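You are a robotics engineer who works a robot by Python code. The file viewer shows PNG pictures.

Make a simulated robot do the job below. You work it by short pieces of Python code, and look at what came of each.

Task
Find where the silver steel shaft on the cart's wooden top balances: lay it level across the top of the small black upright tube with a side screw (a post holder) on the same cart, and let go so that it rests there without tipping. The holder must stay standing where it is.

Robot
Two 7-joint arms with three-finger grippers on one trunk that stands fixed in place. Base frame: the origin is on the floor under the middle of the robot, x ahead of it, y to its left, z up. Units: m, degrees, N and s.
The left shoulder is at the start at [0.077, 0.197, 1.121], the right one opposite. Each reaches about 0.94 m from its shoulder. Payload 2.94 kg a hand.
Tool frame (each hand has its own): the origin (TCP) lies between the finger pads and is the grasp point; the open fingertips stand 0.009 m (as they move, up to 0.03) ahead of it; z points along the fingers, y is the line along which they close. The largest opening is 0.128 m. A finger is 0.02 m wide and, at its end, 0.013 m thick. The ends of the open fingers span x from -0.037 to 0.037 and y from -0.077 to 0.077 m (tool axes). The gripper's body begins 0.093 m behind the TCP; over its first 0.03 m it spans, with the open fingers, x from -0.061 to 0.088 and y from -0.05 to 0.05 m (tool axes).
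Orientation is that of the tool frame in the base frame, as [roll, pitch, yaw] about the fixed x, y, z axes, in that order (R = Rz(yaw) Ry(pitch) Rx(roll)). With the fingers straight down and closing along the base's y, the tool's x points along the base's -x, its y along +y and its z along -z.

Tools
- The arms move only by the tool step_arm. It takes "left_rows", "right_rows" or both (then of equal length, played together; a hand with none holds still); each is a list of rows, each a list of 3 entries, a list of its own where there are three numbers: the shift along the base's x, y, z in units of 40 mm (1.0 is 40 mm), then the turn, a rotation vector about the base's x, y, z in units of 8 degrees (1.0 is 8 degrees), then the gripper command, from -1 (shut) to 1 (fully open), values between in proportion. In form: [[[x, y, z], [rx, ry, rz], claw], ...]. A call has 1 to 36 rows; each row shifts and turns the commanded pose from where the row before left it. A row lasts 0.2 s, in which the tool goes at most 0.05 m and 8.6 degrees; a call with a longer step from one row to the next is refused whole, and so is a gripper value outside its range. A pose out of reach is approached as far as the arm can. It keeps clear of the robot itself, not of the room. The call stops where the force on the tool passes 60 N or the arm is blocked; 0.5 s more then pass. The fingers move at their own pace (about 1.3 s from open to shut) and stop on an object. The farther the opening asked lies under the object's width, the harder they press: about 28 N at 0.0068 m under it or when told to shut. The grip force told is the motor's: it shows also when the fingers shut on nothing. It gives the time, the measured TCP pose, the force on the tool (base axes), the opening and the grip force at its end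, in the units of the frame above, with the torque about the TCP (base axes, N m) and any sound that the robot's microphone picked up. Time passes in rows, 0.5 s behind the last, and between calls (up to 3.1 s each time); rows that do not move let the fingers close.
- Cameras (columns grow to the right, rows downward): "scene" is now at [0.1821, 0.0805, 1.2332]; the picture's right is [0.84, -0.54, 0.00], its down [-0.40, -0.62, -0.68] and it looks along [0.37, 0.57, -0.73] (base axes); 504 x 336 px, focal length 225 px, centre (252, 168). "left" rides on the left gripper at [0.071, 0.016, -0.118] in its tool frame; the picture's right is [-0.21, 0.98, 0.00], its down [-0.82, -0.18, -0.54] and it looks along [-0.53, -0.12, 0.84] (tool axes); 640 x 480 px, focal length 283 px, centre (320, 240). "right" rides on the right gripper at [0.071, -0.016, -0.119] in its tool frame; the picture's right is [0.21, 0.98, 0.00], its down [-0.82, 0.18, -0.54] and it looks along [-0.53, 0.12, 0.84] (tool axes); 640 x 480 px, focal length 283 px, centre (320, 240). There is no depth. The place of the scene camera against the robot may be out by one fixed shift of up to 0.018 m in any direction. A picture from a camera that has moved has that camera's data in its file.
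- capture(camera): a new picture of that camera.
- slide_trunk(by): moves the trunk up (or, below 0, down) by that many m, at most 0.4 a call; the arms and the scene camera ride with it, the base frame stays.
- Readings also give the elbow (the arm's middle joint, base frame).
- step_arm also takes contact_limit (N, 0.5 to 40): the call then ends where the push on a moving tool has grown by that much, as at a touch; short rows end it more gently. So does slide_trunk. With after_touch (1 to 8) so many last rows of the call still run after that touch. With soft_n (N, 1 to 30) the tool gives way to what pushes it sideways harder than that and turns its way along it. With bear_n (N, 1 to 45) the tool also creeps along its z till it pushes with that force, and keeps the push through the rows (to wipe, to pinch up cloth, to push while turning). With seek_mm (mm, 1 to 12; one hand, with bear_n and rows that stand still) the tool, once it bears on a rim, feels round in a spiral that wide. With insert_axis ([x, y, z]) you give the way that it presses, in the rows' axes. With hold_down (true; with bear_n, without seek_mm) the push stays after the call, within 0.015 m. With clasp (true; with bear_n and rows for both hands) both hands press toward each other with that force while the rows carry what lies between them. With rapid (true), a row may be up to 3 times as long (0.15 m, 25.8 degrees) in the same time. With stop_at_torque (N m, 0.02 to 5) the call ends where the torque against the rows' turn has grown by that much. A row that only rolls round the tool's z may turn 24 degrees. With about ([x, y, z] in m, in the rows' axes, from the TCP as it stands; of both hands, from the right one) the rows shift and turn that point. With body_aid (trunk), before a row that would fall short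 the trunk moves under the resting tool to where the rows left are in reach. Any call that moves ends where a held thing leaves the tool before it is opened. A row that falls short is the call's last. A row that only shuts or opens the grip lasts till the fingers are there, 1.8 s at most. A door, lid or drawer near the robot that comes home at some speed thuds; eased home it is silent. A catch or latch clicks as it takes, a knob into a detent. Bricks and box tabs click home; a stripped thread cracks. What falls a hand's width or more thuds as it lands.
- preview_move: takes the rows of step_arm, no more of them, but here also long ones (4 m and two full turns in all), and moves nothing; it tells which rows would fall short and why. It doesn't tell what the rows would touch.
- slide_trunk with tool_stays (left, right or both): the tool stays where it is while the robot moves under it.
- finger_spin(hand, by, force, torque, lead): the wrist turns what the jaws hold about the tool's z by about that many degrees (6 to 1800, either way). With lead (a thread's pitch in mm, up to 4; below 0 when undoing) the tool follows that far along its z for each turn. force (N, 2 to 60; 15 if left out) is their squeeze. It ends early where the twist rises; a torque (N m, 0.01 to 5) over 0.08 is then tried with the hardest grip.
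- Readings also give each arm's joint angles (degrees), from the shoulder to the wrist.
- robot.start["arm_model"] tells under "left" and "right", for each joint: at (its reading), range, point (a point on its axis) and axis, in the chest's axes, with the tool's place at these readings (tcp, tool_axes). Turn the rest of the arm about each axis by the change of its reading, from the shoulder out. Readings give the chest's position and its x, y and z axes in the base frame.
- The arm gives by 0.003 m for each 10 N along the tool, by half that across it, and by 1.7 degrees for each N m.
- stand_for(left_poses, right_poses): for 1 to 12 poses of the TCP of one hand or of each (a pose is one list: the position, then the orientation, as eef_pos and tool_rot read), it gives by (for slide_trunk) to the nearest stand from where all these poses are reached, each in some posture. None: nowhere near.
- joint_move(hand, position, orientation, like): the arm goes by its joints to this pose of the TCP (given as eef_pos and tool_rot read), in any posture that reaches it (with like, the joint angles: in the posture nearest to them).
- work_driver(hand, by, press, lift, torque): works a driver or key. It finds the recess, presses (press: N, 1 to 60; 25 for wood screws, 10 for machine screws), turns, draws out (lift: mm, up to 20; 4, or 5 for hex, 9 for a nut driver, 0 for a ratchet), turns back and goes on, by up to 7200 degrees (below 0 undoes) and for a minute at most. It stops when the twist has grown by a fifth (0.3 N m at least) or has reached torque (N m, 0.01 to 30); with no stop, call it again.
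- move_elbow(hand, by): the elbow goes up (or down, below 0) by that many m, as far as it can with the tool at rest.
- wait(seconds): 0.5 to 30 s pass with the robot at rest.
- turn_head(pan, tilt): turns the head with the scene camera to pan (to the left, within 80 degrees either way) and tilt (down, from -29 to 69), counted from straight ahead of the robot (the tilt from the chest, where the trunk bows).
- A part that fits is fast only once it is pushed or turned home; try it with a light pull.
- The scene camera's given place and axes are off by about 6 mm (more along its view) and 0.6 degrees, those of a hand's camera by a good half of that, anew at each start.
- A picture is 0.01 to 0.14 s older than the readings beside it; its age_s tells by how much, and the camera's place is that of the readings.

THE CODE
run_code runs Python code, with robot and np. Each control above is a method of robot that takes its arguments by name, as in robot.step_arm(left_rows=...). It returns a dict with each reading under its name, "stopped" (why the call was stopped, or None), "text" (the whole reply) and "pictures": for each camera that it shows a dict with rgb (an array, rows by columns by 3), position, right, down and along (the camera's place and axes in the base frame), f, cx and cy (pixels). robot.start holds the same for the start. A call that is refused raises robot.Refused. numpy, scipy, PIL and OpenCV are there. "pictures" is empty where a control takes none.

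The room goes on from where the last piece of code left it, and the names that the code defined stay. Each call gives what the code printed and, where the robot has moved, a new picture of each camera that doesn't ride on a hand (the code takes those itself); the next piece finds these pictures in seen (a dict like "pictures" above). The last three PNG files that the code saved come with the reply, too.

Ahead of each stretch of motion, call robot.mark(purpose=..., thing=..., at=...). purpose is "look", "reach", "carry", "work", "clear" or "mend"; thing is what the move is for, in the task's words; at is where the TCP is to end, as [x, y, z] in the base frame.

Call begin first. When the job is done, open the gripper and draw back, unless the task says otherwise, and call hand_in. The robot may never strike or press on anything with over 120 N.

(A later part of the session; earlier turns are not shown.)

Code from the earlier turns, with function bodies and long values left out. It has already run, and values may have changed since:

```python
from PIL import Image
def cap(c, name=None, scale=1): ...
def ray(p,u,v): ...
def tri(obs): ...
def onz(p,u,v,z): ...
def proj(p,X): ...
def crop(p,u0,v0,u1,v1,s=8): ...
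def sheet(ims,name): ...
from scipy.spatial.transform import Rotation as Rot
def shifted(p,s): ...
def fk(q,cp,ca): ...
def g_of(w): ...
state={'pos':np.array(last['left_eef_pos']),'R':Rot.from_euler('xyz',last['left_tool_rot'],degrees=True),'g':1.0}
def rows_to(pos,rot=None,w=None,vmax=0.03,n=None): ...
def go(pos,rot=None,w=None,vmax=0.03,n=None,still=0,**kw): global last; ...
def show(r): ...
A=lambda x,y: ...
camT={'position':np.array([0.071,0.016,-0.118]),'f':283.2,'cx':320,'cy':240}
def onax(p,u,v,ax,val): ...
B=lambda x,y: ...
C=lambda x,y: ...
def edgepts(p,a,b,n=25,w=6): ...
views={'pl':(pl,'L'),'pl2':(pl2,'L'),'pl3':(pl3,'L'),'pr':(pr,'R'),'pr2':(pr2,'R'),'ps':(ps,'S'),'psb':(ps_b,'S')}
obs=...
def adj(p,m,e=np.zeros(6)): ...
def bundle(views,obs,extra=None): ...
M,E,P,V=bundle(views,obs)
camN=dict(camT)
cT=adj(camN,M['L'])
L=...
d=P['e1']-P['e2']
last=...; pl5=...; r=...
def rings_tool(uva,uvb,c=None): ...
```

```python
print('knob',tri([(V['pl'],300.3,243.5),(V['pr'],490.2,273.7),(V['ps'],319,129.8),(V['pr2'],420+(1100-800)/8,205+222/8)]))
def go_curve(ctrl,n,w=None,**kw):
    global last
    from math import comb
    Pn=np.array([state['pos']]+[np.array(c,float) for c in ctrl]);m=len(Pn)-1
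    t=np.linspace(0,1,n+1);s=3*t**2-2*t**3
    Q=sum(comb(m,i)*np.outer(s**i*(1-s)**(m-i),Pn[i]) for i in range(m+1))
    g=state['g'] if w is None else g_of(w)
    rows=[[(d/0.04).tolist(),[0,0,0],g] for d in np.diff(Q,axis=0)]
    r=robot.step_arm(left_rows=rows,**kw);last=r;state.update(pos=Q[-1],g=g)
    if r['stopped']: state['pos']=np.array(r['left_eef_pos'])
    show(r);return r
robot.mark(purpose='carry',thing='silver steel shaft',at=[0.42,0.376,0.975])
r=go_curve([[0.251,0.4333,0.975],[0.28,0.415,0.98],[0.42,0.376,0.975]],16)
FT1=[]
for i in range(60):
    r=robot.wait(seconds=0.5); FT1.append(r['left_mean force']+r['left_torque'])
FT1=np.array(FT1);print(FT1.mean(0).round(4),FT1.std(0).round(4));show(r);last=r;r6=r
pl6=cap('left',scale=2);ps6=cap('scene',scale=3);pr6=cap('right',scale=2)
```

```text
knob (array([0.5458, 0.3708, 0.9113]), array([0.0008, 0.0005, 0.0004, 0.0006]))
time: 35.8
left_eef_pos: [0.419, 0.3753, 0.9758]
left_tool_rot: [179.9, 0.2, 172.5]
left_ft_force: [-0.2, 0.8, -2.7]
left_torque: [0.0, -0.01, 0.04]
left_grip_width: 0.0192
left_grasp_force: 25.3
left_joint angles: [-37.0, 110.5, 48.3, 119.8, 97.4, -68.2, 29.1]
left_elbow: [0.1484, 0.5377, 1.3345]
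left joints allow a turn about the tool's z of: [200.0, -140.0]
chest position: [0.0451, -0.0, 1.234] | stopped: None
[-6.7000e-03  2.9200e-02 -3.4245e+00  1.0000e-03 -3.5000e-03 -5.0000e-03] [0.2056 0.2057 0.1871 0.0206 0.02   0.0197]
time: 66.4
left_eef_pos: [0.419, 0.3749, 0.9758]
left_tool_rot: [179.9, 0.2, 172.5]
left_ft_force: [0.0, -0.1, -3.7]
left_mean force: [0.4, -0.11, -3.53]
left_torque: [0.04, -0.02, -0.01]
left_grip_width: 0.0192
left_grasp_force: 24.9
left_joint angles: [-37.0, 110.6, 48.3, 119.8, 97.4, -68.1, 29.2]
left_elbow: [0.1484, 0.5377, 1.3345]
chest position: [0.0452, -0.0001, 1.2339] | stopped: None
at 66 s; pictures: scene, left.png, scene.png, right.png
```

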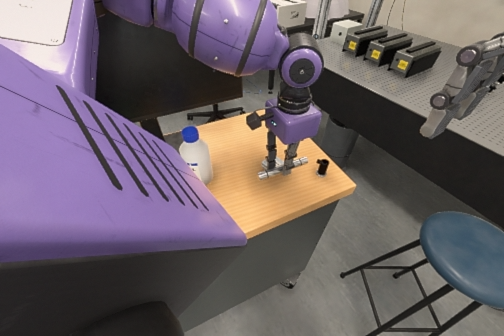

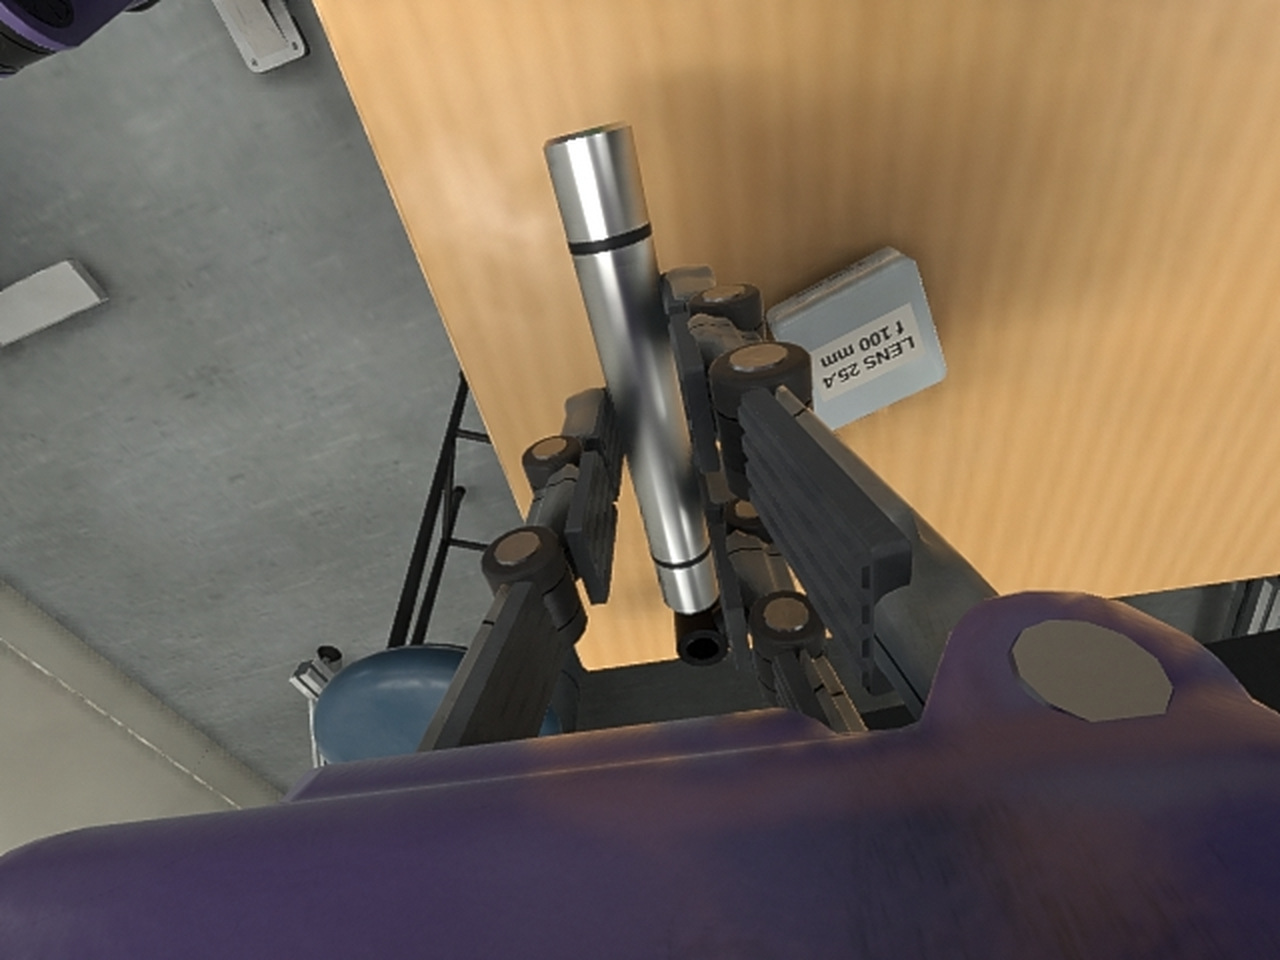

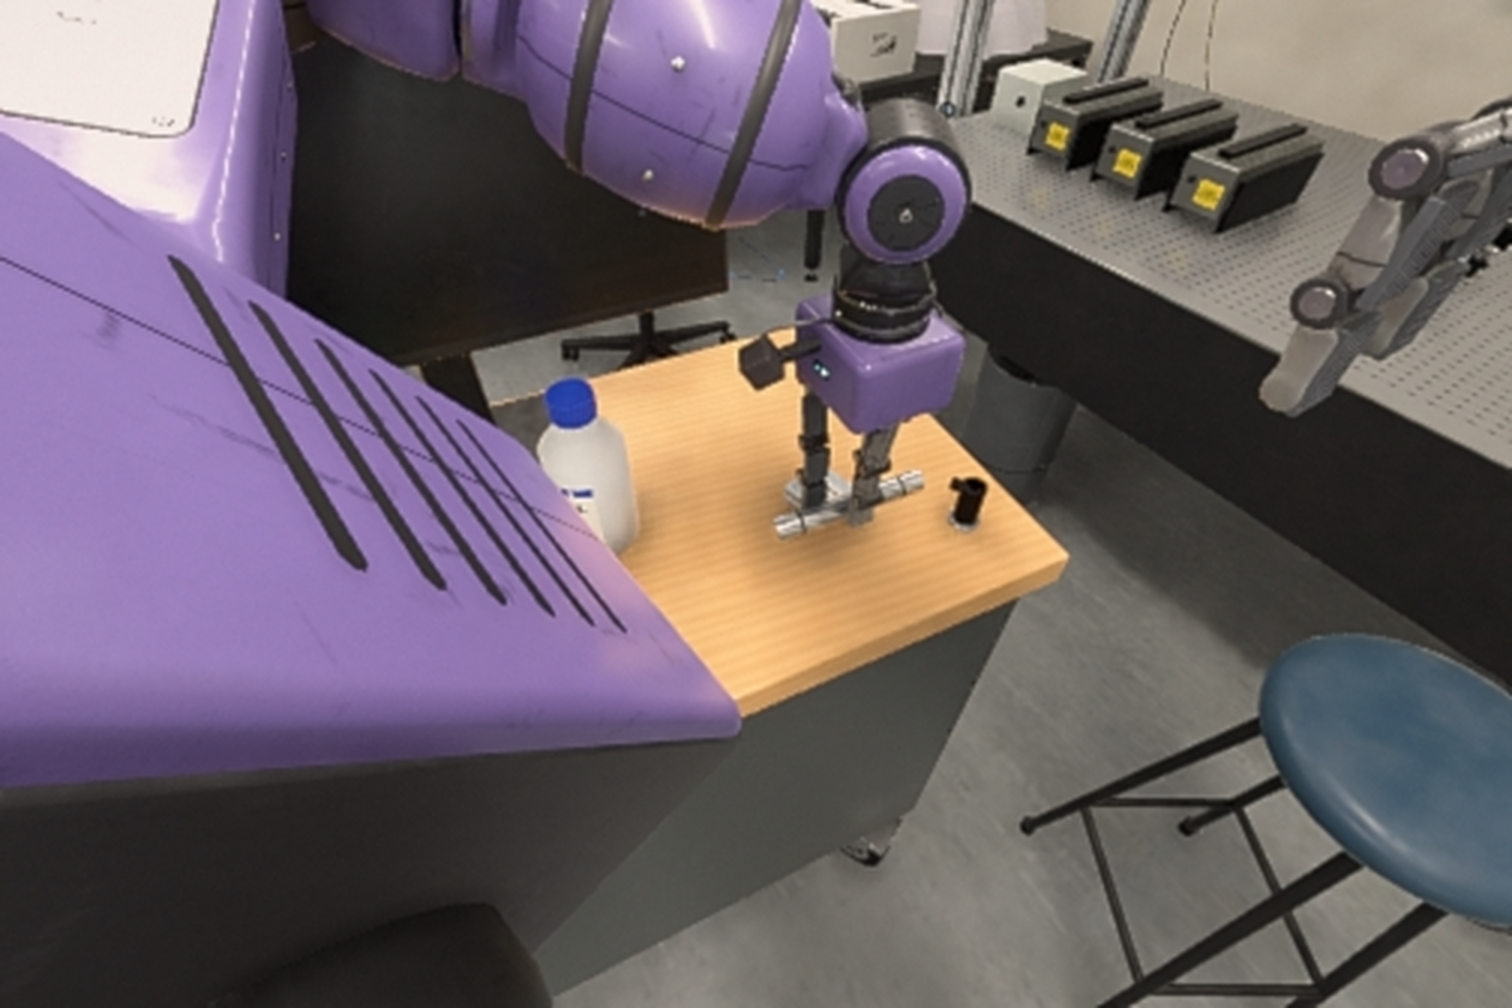

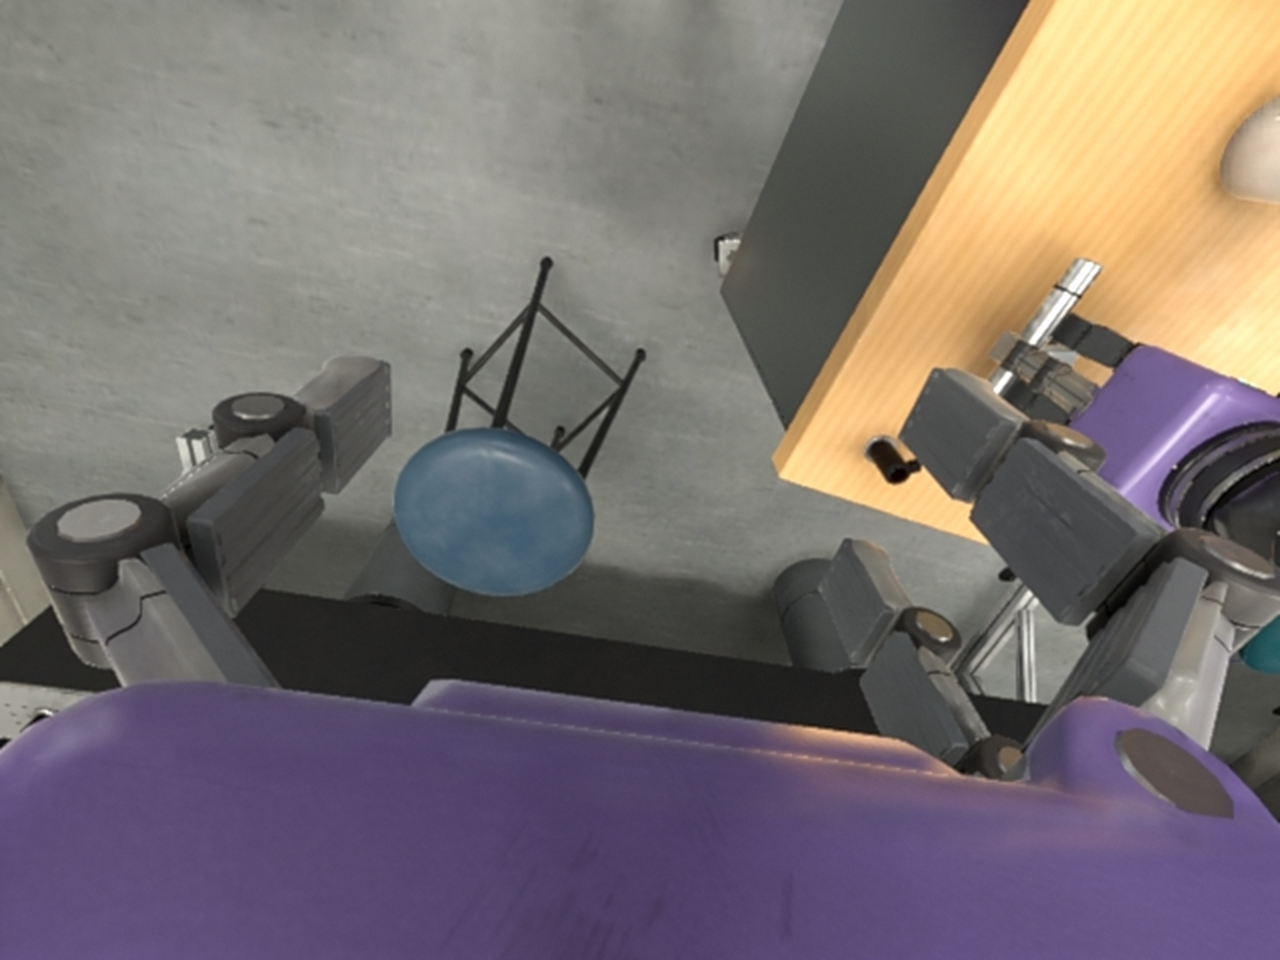

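```python
def cropg(p,u0,v0,u1,v1,s=8,g=0.7):
    im=np.asarray(crop(p,u0,v0,u1,v1,s)).astype(float)/255
    return Image.fromarray((im**g*255).astype(np.uint8))
sheet([cropg(pl6,280,265,380,345,10),crop(pl6,268,55,332,135,10)],'a.png')
sheet([cropg(ps6,252,148,362,192,14)],'b.png')
sheet([crop(pr6,510,120,560,170,10),cropg(pr6,420,205,470,255,10),crop(pr6,370,205,420,255,10)],'c.png')
print(proj(adj(pl6,M['L']),P['top']),proj(adj(pl6,M['L']),P['corner']))
```

```text
[350.79365623 324.78718153] [292.33826088 335.3722365 ]
at 66 s; pictures: a.png, b.png, c.png
```

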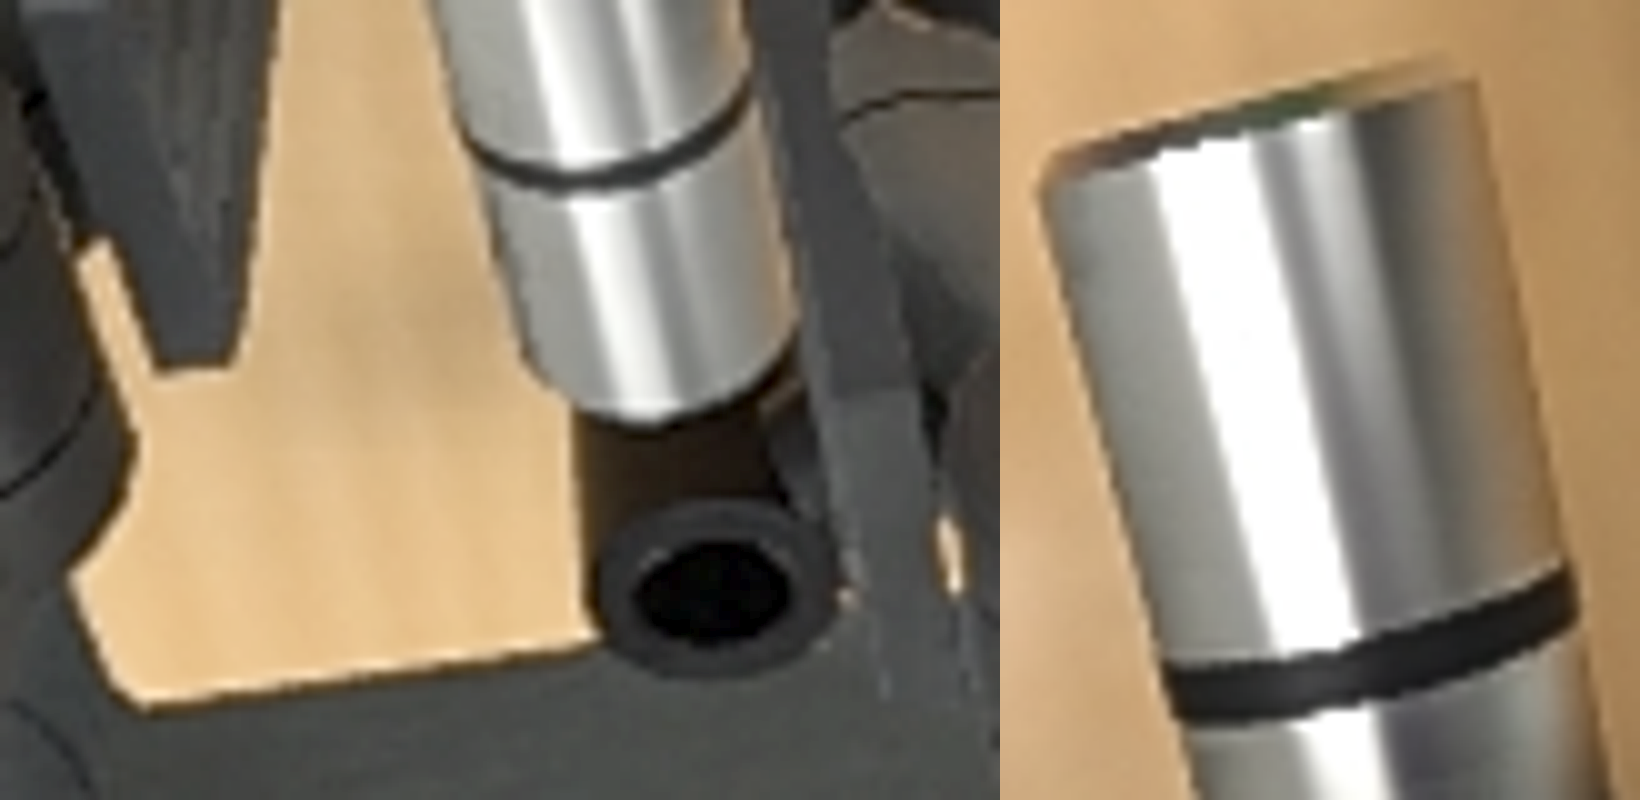

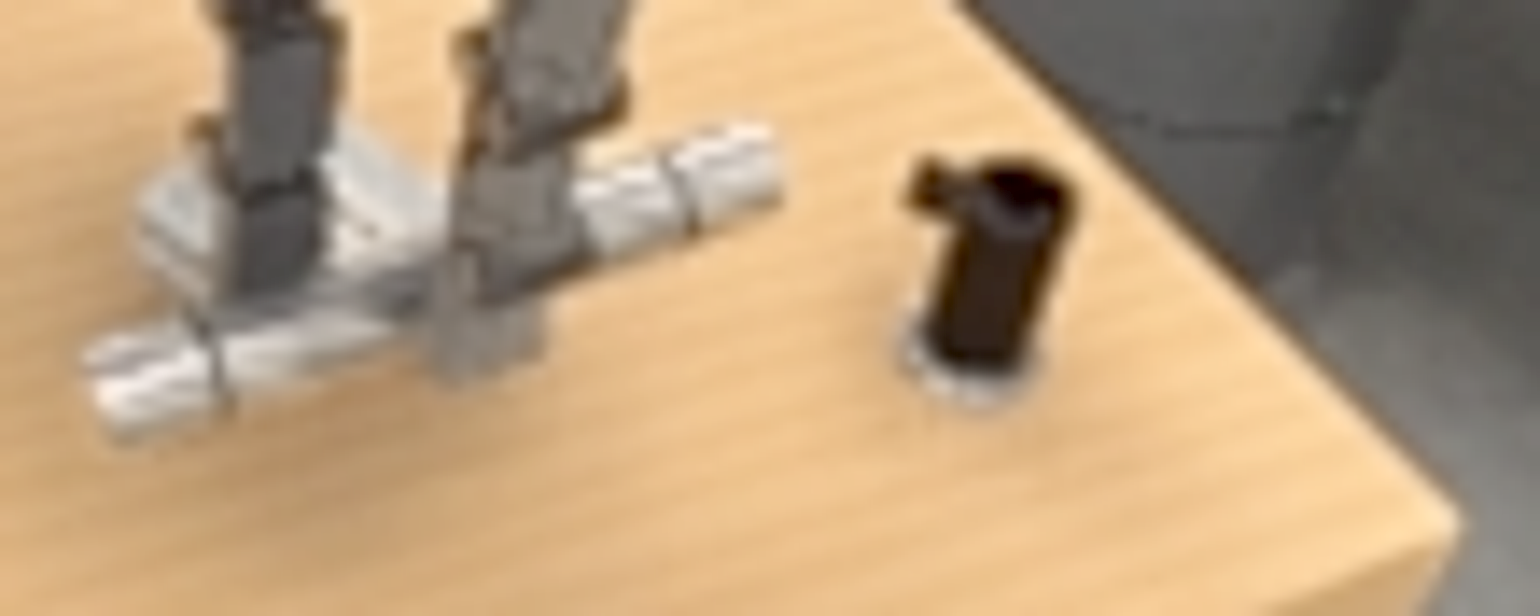

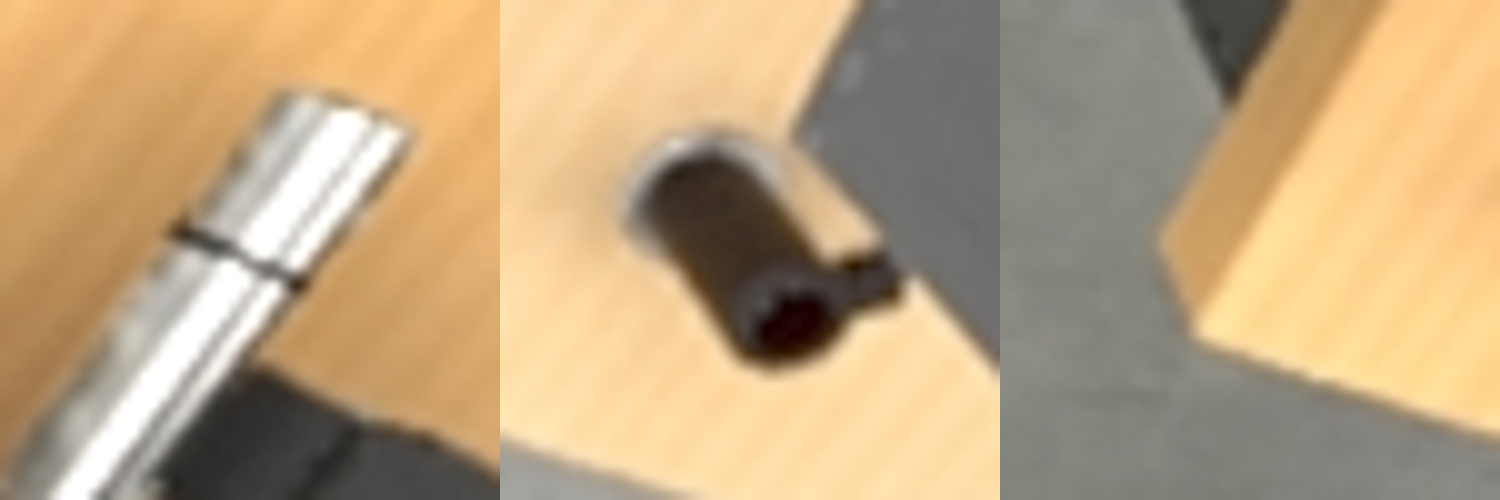

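```python
views.update(pl6=(pl6,'L'),pr6=(pr6,'R'),ps6=(ps6,'S'))
obs+=[('top','pl6',351.6,324.2),('top','ps6',252+1018/14,148+197/14),('top','pr6',448.8,236.9),
('base','ps6',252+976/14,148+357/14),('base','pr6',440.3,224.5),
('corner','ps6',252+1464/14,148+520/14),('corner','pr6',389.5,238.4),
('h1','pl6',340.8,276.0),('h1','ps6',252+682/14,148+195/14),
('h2','pl6',268+37.1,55+63.8),('h2','ps6',252+213/14,148+363/14),('h2','pr6',533.7,145.9),
('he2','pl6',268+25.6,55+11.8),('he2','pr6',544.6,131.0),('he2','ps6',252+105/14,148+393/14),
('he1','pl6',346.2,297.6),('he1','ps6',252+768/14,148+162/14)]
def extra(M,E,P,V):
    u=(P['h1']-P['h2']);u/=np.linalg.norm(u)
    return [[(np.linalg.norm(P['h1']-P['h2'])-np.linalg.norm(P['ring1']-P['ring2']))/.0002,(np.linalg.norm(P['he1']-P['he2'])-np.linalg.norm(P['e1']-P['e2']))/.0002],
      np.cross(P['he1']-P['h1'],u)/.0002,np.cross(P['he2']-P['h2'],u)/.0002]
M,E,P,V=bundle(views,obs,extra)
mid=(P['h1']+P['h2']+P['he1']+P['he2'])/4;d=P['he1']-P['he2']
print('mid',mid,'tilt',np.degrees(np.arcsin(d[2]/np.linalg.norm(d))),'len',np.linalg.norm(d),'yaw',np.degrees(np.arctan2(d[1],d[0])))
delta=P['top']+[0,0,0.01]-mid;print('delta',delta,'cmd',state['pos']+delta)
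print('top dia',np.linalg.norm(onz(V['pl6'],338.8,325.2,P['top'][2])-onz(V['pl6'],364.2,323.2,P['top'][2])))
print(robot.preview_move(left_rows=[[[delta[0]/.04,delta[1]/.04,0],[0,0,0],state['g']],[[0,0,delta[2]/.04],[0,0,0],state['g']],[[0,0,0.1/.04],[0,0,0],state['g']]])['text'])
```

```text
cost 25.979125159612863 max px 0.8414080670058297
L [-2.2 -0.5  1.4] [-0.14 -0.14 -0.31]
R [ 1.5  0.6 -1.1] [ 0.14  0.17 -0.08]
S [-10.9 -10.7   2.5] [ 0.35  0.21 -0.19]
base [0.5533 0.355  0.8719] [2.1 1.8 2.2]
corner [0.607  0.2703 0.8681] [2.3 1.9 2.1]
corner2 [0.6667 0.722  0.8681] [4.5 5.  2.1]
e1 [0.318  0.4214 0.8789] [1.8 1.7 2. ]
e2 [0.1818 0.4396 0.8788] [1.7 1.8 2. ]
h1 [0.4667 0.3694 0.9526] [1.8 1.7 1.9]
h2 [0.3714 0.3818 0.9516] [1.7 1.7 2.1]
he1 [0.4866 0.3669 0.9528] [1.9 1.7 1.9]
he2 [0.3504 0.3846 0.9514] [1.7 1.7 2.1]
ring1 [0.2978 0.4241 0.8788] [1.7 1.7 2. ]
ring2 [0.2025 0.4364 0.8788] [1.7 1.7 2. ]
top [0.5534 0.3549 0.9183] [2.1 1.8 2.1]
mid [0.4187679  0.37570046 0.95208119] tilt 0.5881468045383987 len 0.13736137047988242 yaw -7.418311334318077
delta [ 0.13461641 -0.020796   -0.02375709] cmd [0.55461641 0.355204   0.95124291]
top dia 0.023152920541269505
every row is in reach
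at 66 s; pictures: scene
```

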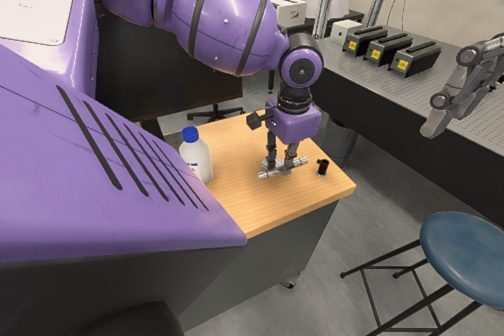

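```python
from math import comb
robot.mark(purpose='carry',thing='silver steel shaft',at=[0.5546,0.3552,0.9575])
Pn=np.array([state['pos'],[0.54,0.3575,0.975],[0.5546,0.3552,0.9575]]);n=11
t=np.linspace(0,1,n+1);s=3*t**2-2*t**3
Q=sum(comb(2,i)*np.outer(s**i*(1-s)**(2-i),Pn[i]) for i in range(3))
R1=Rot.from_euler('xyz',[180,-0.4,172.4],degrees=True);rv=(R1*state['R'].inv()).as_rotvec(degrees=True)
r=robot.step_arm(left_rows=[[(d/0.04).tolist(),(rv*k/8).tolist(),state['g']] for d,k in zip(np.diff(Q,axis=0),np.diff(s))])
state.update(pos=Q[-1],R=R1);show(r)
r=robot.wait(seconds=1.0);show(r);last=r;r7=r
pl7=cap('left',scale=2);ps7=cap('scene','t.png');pr7=cap('right','t.png')
import os;os.remove('t.png')
sheet([cropg(ps7,285,125,365,192,12),cropg(pr7,415,198,485,265,12)],'b.png')
sheet([cropg(pl7,270,130,380,290,7)],'c.png')
print(proj(adj(pl7,M['L']),P['top']),proj(adj(pl7,M['L']),P['base']),proj(adj(pl7,M['L']),P['corner']))
```

```text
time: 68.8
left_eef_pos: [0.5531, 0.3537, 0.9586]
left_tool_rot: [179.9, -0.3, 172.4]
left_ft_force: [0.4, -0.2, -3.9]
left_torque: [-0.01, 0.01, -0.03]
left_grip_width: 0.0192
left_grasp_force: 24.4
left_joint angles: [-46.7, 134.9, 50.5, 93.2, 113.3, -59.7, 18.9]
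left_elbow: [0.2727, 0.4598, 1.3579]
left joints allow a turn about the tool's z of: [190.0, -160.0]
chest position: [0.0463, 0.0005, 1.235] | stopped: None
time: 69.8
left_eef_pos: [0.553, 0.3539, 0.9588]
left_tool_rot: [180.0, -0.3, 172.4]
left_ft_force: [-0.9, 0.0, -3.3]
left_mean force: [0.22, 0.04, -3.56]
left_torque: [-0.01, 0.0, 0.03]
left_grip_width: 0.0192
left_grasp_force: 24.6
left_joint angles: [-46.7, 134.9, 50.5, 93.2, 113.4, -59.7, 18.9]
left_elbow: [0.2767, 0.4596, 1.3574]
chest position: [0.0463, 0.0006, 1.235] | stopped: None
[328.77234916 198.29647095] [327.51000408 172.0695346 ] [258.16287441 255.74864475]
at 70 s; pictures: scene, left.png, b.png, c.png
```

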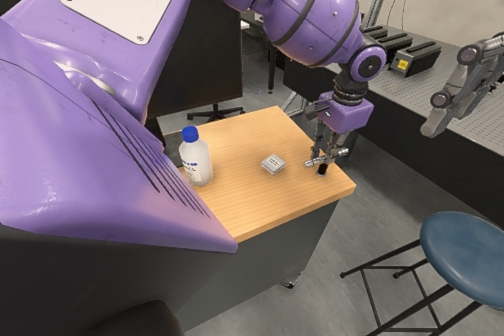

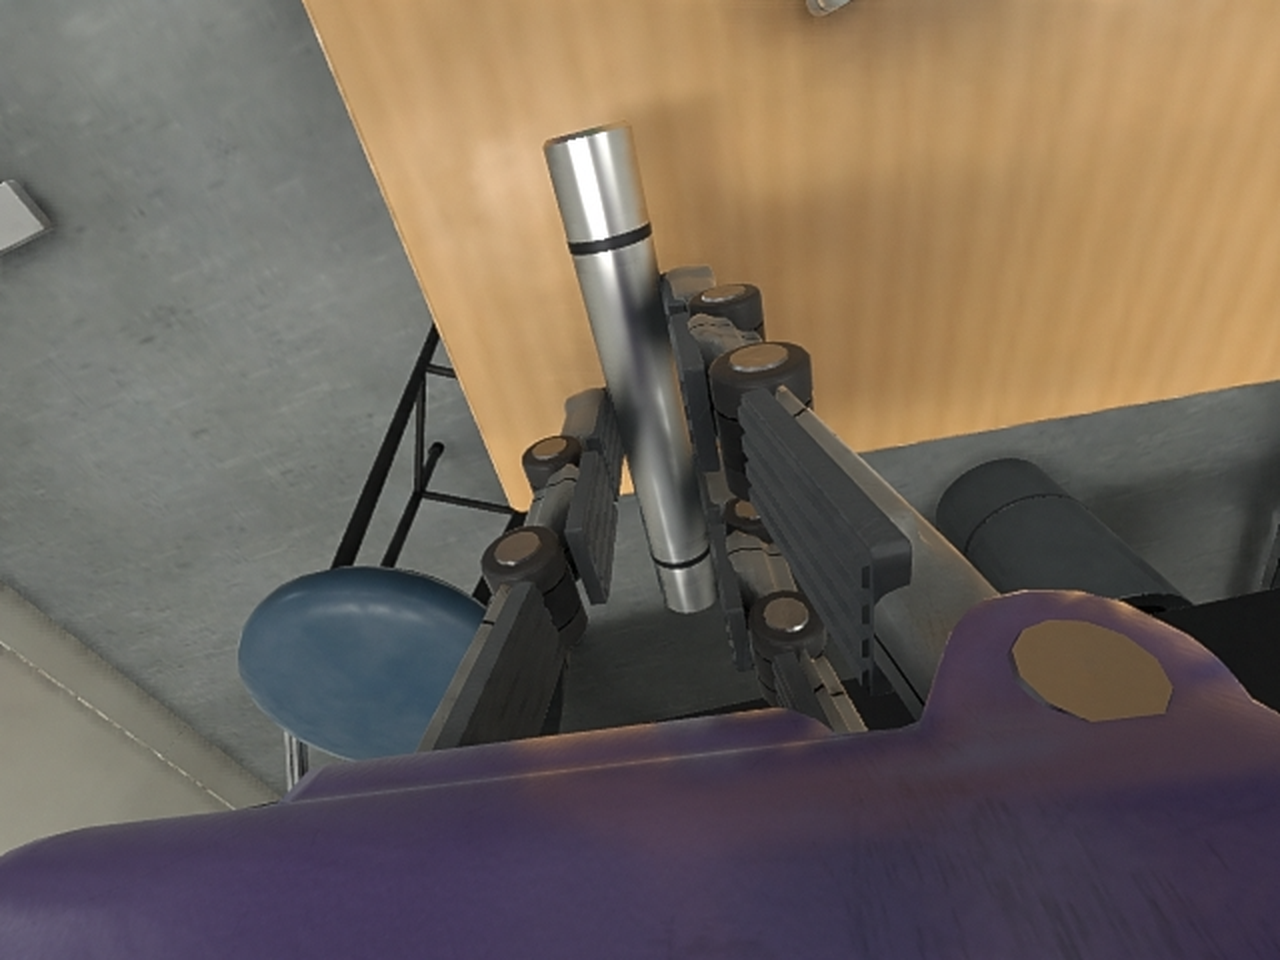

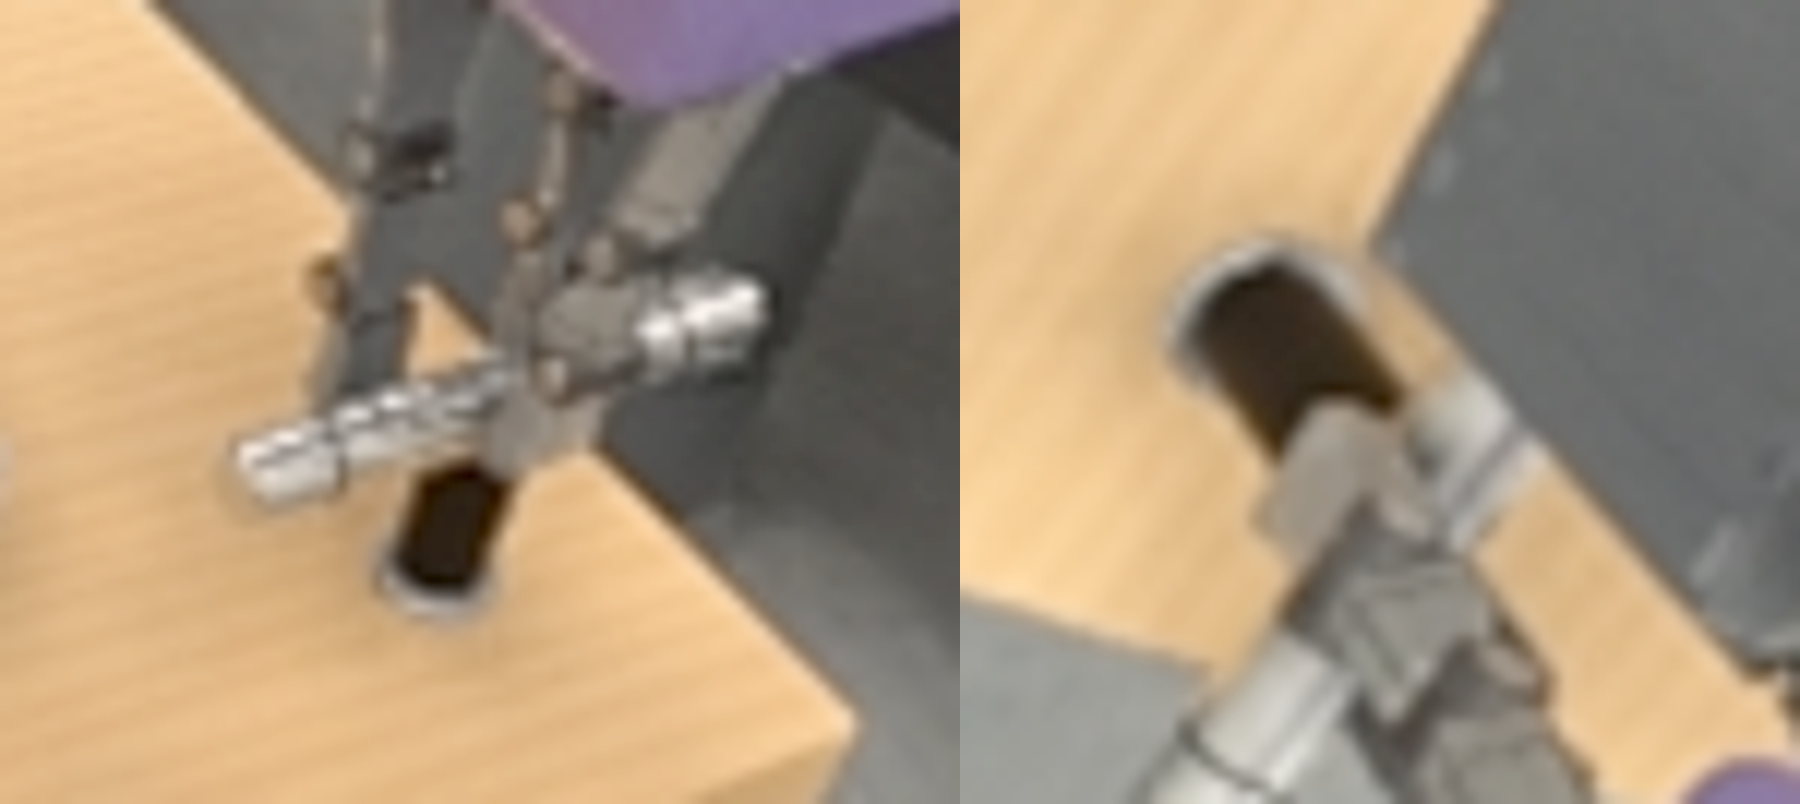

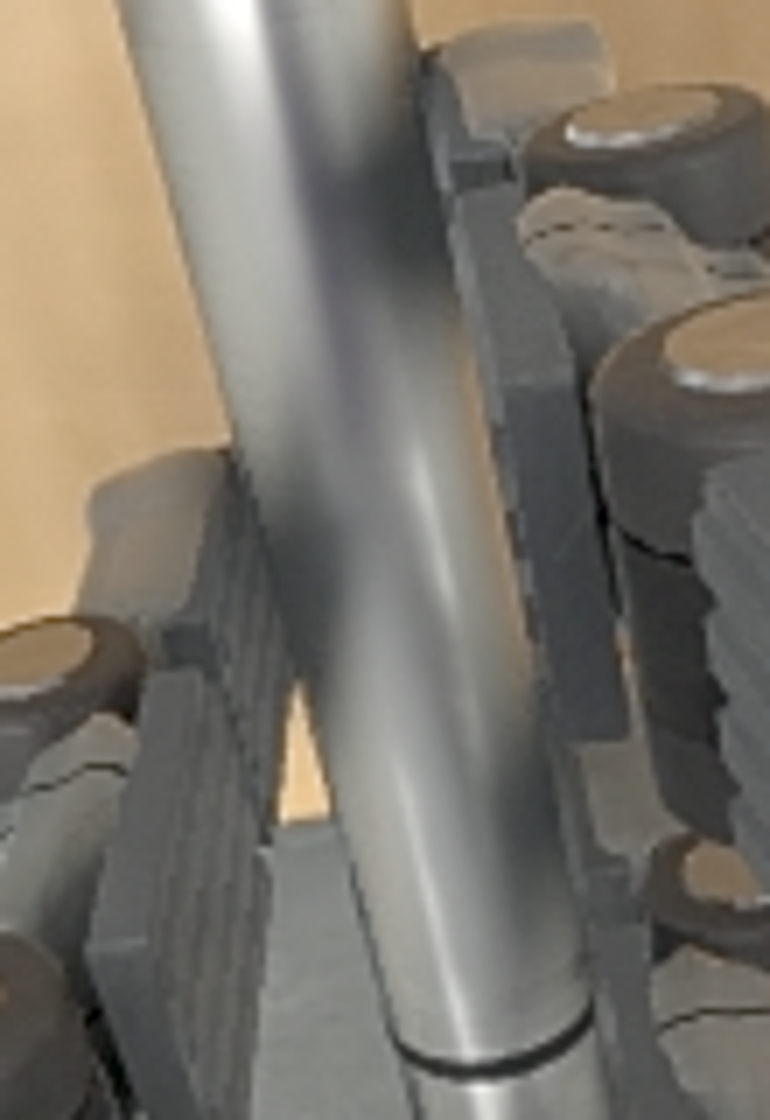

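```python
sheet([crop(pl7,240,235,280,275,12),crop(pr7,370,215,410,255,12),cropg(pr7,415,240,455,280,12)],'a.png')
views.update(pl7=(pl7,'L'),pr7=(pr7,'R'),ps7=(ps7,'S'))
obs7=[('corner','pl7',257.0,256.5),('corner','ps7',285+859/12,125+719/12),('base','ps7',285+437/12,125+578/12),('base','pr7',415+(1268-960)/12,198+318/12),
('k1','pl7',340.8,276.0),('k2','pl7',305.1,118.8),('ke2','pl7',293.6,66.8),('ke1','pl7',346.2,297.6),
('k1','ps7',285+684/12,125+328/12),('k2','ps7',285+330/12,125+452/12),('ke2','ps7',285+250/12,125+478/12),('ke1','ps7',285+752/12,125+305/12),
('k1','pr7',415+(1243-960)/12,198+752/12)]
def extra7(M,E,P,V):
    o=extra(M,E,P,V)
    def loc(v,X):
        c=V[v];return np.array([c['right'],c['down'],c['along']])@(X-c['position'])
    for a,b in (('h1','k1'),('h2','k2'),('he1','ke1'),('he2','ke2')): o.append((loc('pl6',P[a])-loc('pl7',P[b]))/.0001)
    return o
M,E,P,V=bundle(views,obs+obs7,extra7)
mid=(P['k1']+P['k2']+P['ke1']+P['ke2'])/4;d=P['ke1']-P['ke2']
print('mid',mid,'tilt',np.degrees(np.arcsin(d[2]/np.linalg.norm(d))))
delta=P['top']+[0,0,0.01]-mid;print('delta',delta,'cmd',state['pos']+delta)
```

```text
cost 33.791210176427896 max px 0.889704046943109
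L [-2.1 -0.6  1.5] [-0.1  -0.14 -0.26]
R [ 1.3  0.6 -1.3] [ 0.2   0.11 -0.04]
S [-11.  -11.4   2.7] [ 0.23  0.19 -0.18]
base [0.5534 0.3548 0.8711] [1.9 1.8 2.1]
corner [0.6068 0.2699 0.8678] [2.  1.8 2. ]
corner2 [0.6654 0.7205 0.8678] [4.3 4.8 2. ]
e1 [0.3178 0.4215 0.8785] [1.7 1.7 1.9]
e2 [0.1816 0.4398 0.8784] [1.7 1.7 1.9]
h1 [0.4667 0.3693 0.9522] [1.7 1.7 1.8]
h2 [0.3712 0.3819 0.9515] [1.7 1.7 1.9]
he1 [0.4865 0.3668 0.9523] [1.8 1.7 1.9]
he2 [0.3503 0.3847 0.9514] [1.7 1.7 2. ]
k1 [0.6001 0.3474 0.9341] [1.9 1.7 1.8]
k2 [0.5047 0.3603 0.9343] [1.8 1.7 2. ]
ke1 [0.6199 0.3448 0.934 ] [1.9 1.7 1.8]
ke2 [0.4838 0.3632 0.9343] [1.8 1.7 2. ]
ring1 [0.2976 0.4242 0.8784] [1.7 1.7 1.9]
ring2 [0.2023 0.4366 0.8784] [1.7 1.7 1.9]
top [0.5535 0.3548 0.9177] [1.9 1.7 2. ]
mid [0.55212893 0.35393911 0.93420017] tilt -0.1353095403416879
delta [ 0.00133197  0.00084606 -0.0065273 ] cmd [0.55593197 0.35604606 0.9509727 ]
at 70 s; pictures: a.png
```

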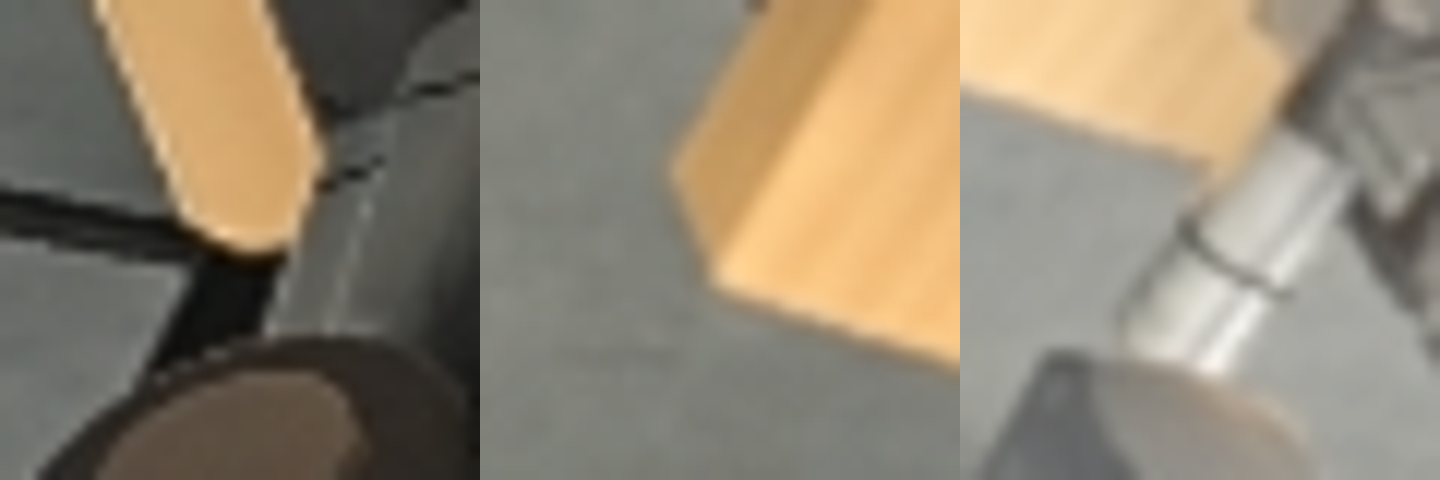

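```python
robot.mark(purpose='carry',thing='silver steel shaft',at=[0.5558,0.356,0.9505])
g=state['g']
steps=[[0.0004,0.00027,-0.0012]]*3+[[0,0,-0.0008]]+[[0,0,-0.0004]]*14
r=robot.step_arm(left_rows=[[(np.array(d)/0.04).tolist(),[0,0,0],g] for d in steps],contact_limit=2.5);show(r)
def ft(n):
    global last
    F=[]
    for i in range(n):
        last=robot.wait(seconds=0.5);F.append(last['left_mean force']+last['left_torque'])
    F=np.array(F);print('FT',F.mean(0).round(3),last['left_eef_pos'],last['left_tool_rot'],last['left_grip_width']);return F
F=ft(8)
def look():
    a=cap('left',scale=2);b=robot.capture(camera='scene')['pictures']['scene'];c=robot.capture(camera='right')['pictures']['right']
    sheet([cropg(b,285,125,365,192,12),cropg(c,415,198,485,280,10)],'b.png');return a,b,c
pl8,ps8,pr8=look()
```

```text
time: 72.8
left_eef_pos: [0.555, 0.3561, 0.9522]
left_tool_rot: [179.9, -0.2, 172.4]
left_ft_force: [0.1, -0.2, -2.3]
left_torque: [0.02, 0.0, 0.02]
left_grip_width: 0.0192
left_grasp_force: 24.9
left_joint angles: [-47.5, 135.3, 50.3, 92.4, 113.6, -58.9, 18.4]
left_elbow: [0.2811, 0.4589, 1.3538]
left joints allow a turn about the tool's z of: [190.0, -160.0]
chest position: [0.0462, 0.0006, 1.235]
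stopped in row 12 (left hand): the force on the tool changed by as much as was asked; the commanded pose now lies on the row's line, as far along as the tool got | stopped: stopped in row 12 (left hand): the force on the tool changed by as much as was asked; the commanded pose now lies on the row's line, as far along as the tool got
FT [ 0.058  0.073 -2.806 -0.009 -0.016 -0.   ] [0.555, 0.3561, 0.9522] [180.0, -0.2, 172.4] 0.0192
at 77 s; pictures: scene, left.png, b.png
```

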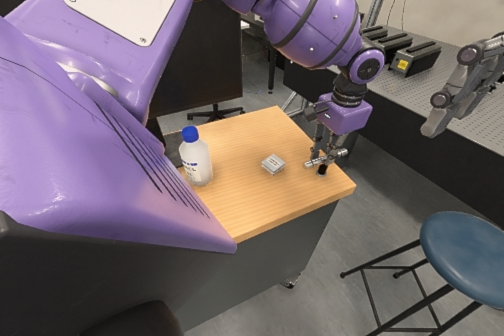

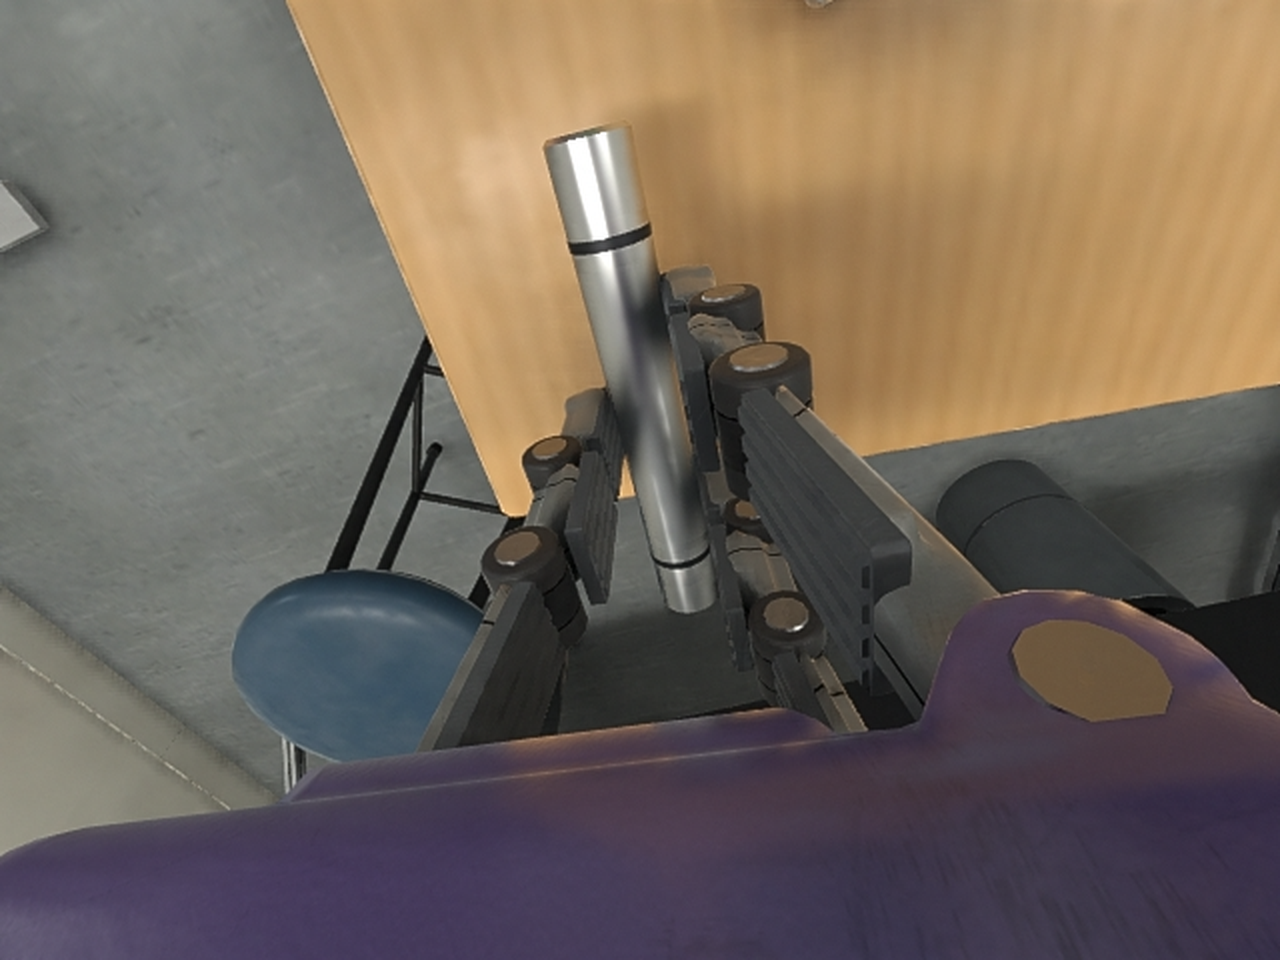

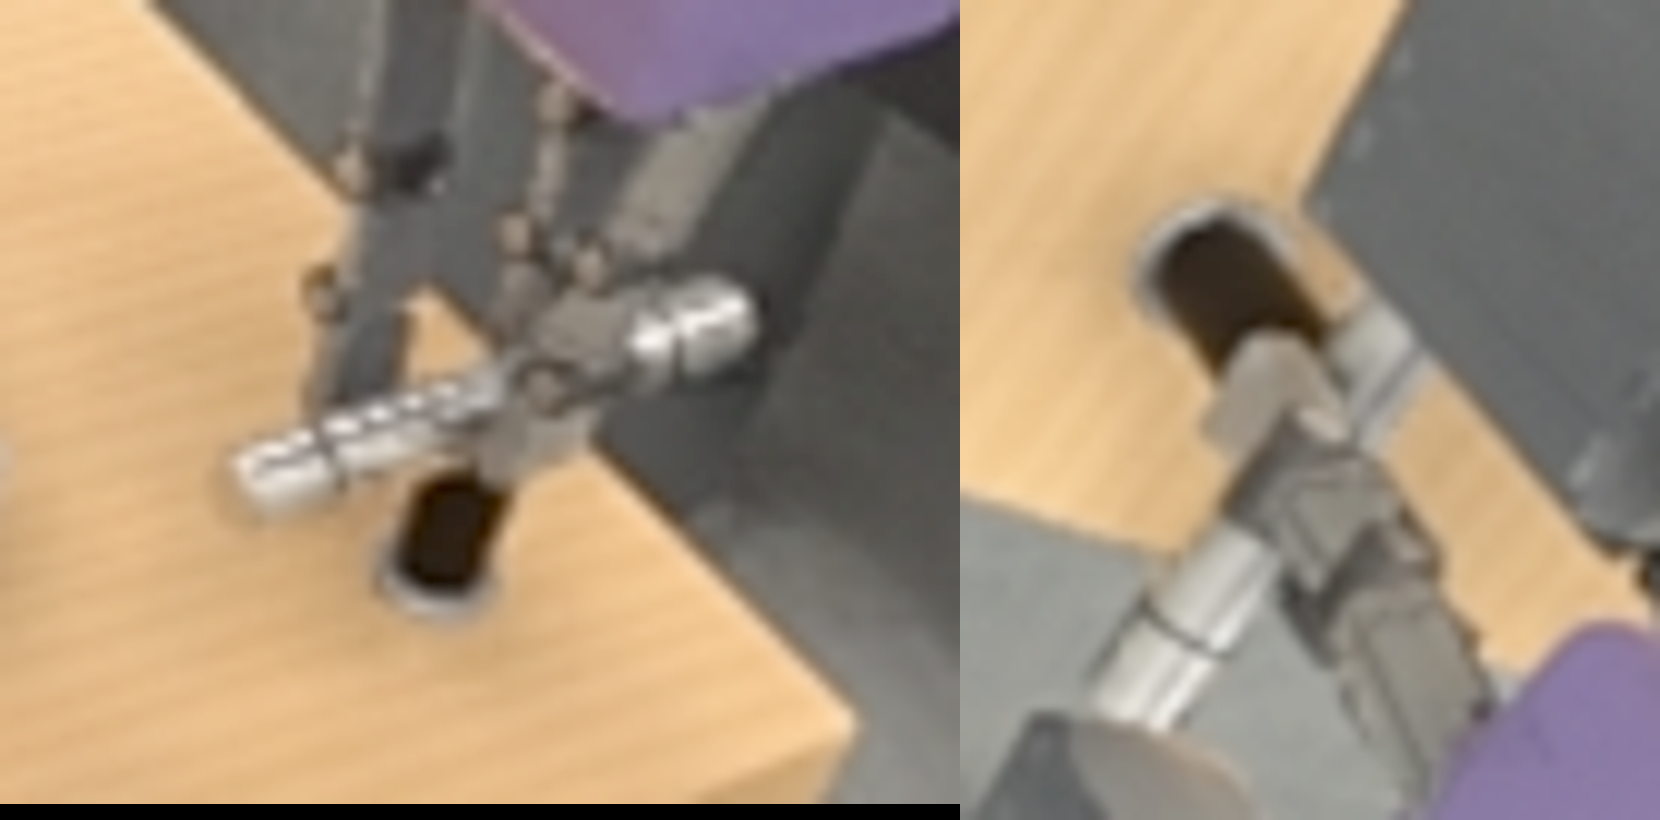

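```python
robot.mark(purpose='carry',thing='silver steel shaft',at=[0.555,0.3561,0.9514])
r=robot.step_arm(left_rows=[[[0,0,-0.0004/0.04],[0,0,0],g]]*2);show(r)
F=ft(24)
pl9,ps9,pr9=look()
```

```text
time: 77.4
left_eef_pos: [0.555, 0.3561, 0.9521]
left_tool_rot: [180.0, -0.2, 172.4]
left_ft_force: [-0.7, -0.8, -1.1]
left_torque: [0.02, 0.04, -0.04]
left_grip_width: 0.0192
left_grasp_force: 24.8
left_joint angles: [-47.5, 135.4, 50.3, 92.4, 113.6, -58.9, 18.3]
left_elbow: [0.2808, 0.4584, 1.3529]
left joints allow a turn about the tool's z of: [190.0, -160.0]
chest position: [0.0461, 0.0005, 1.235] | stopped: None
FT [ 0.023  0.066 -0.003  0.011  0.    -0.005] [0.555, 0.3561, 0.9521] [179.9, -0.2, 172.4] 0.0192
at 90 s; pictures: scene, left.png, b.png
```

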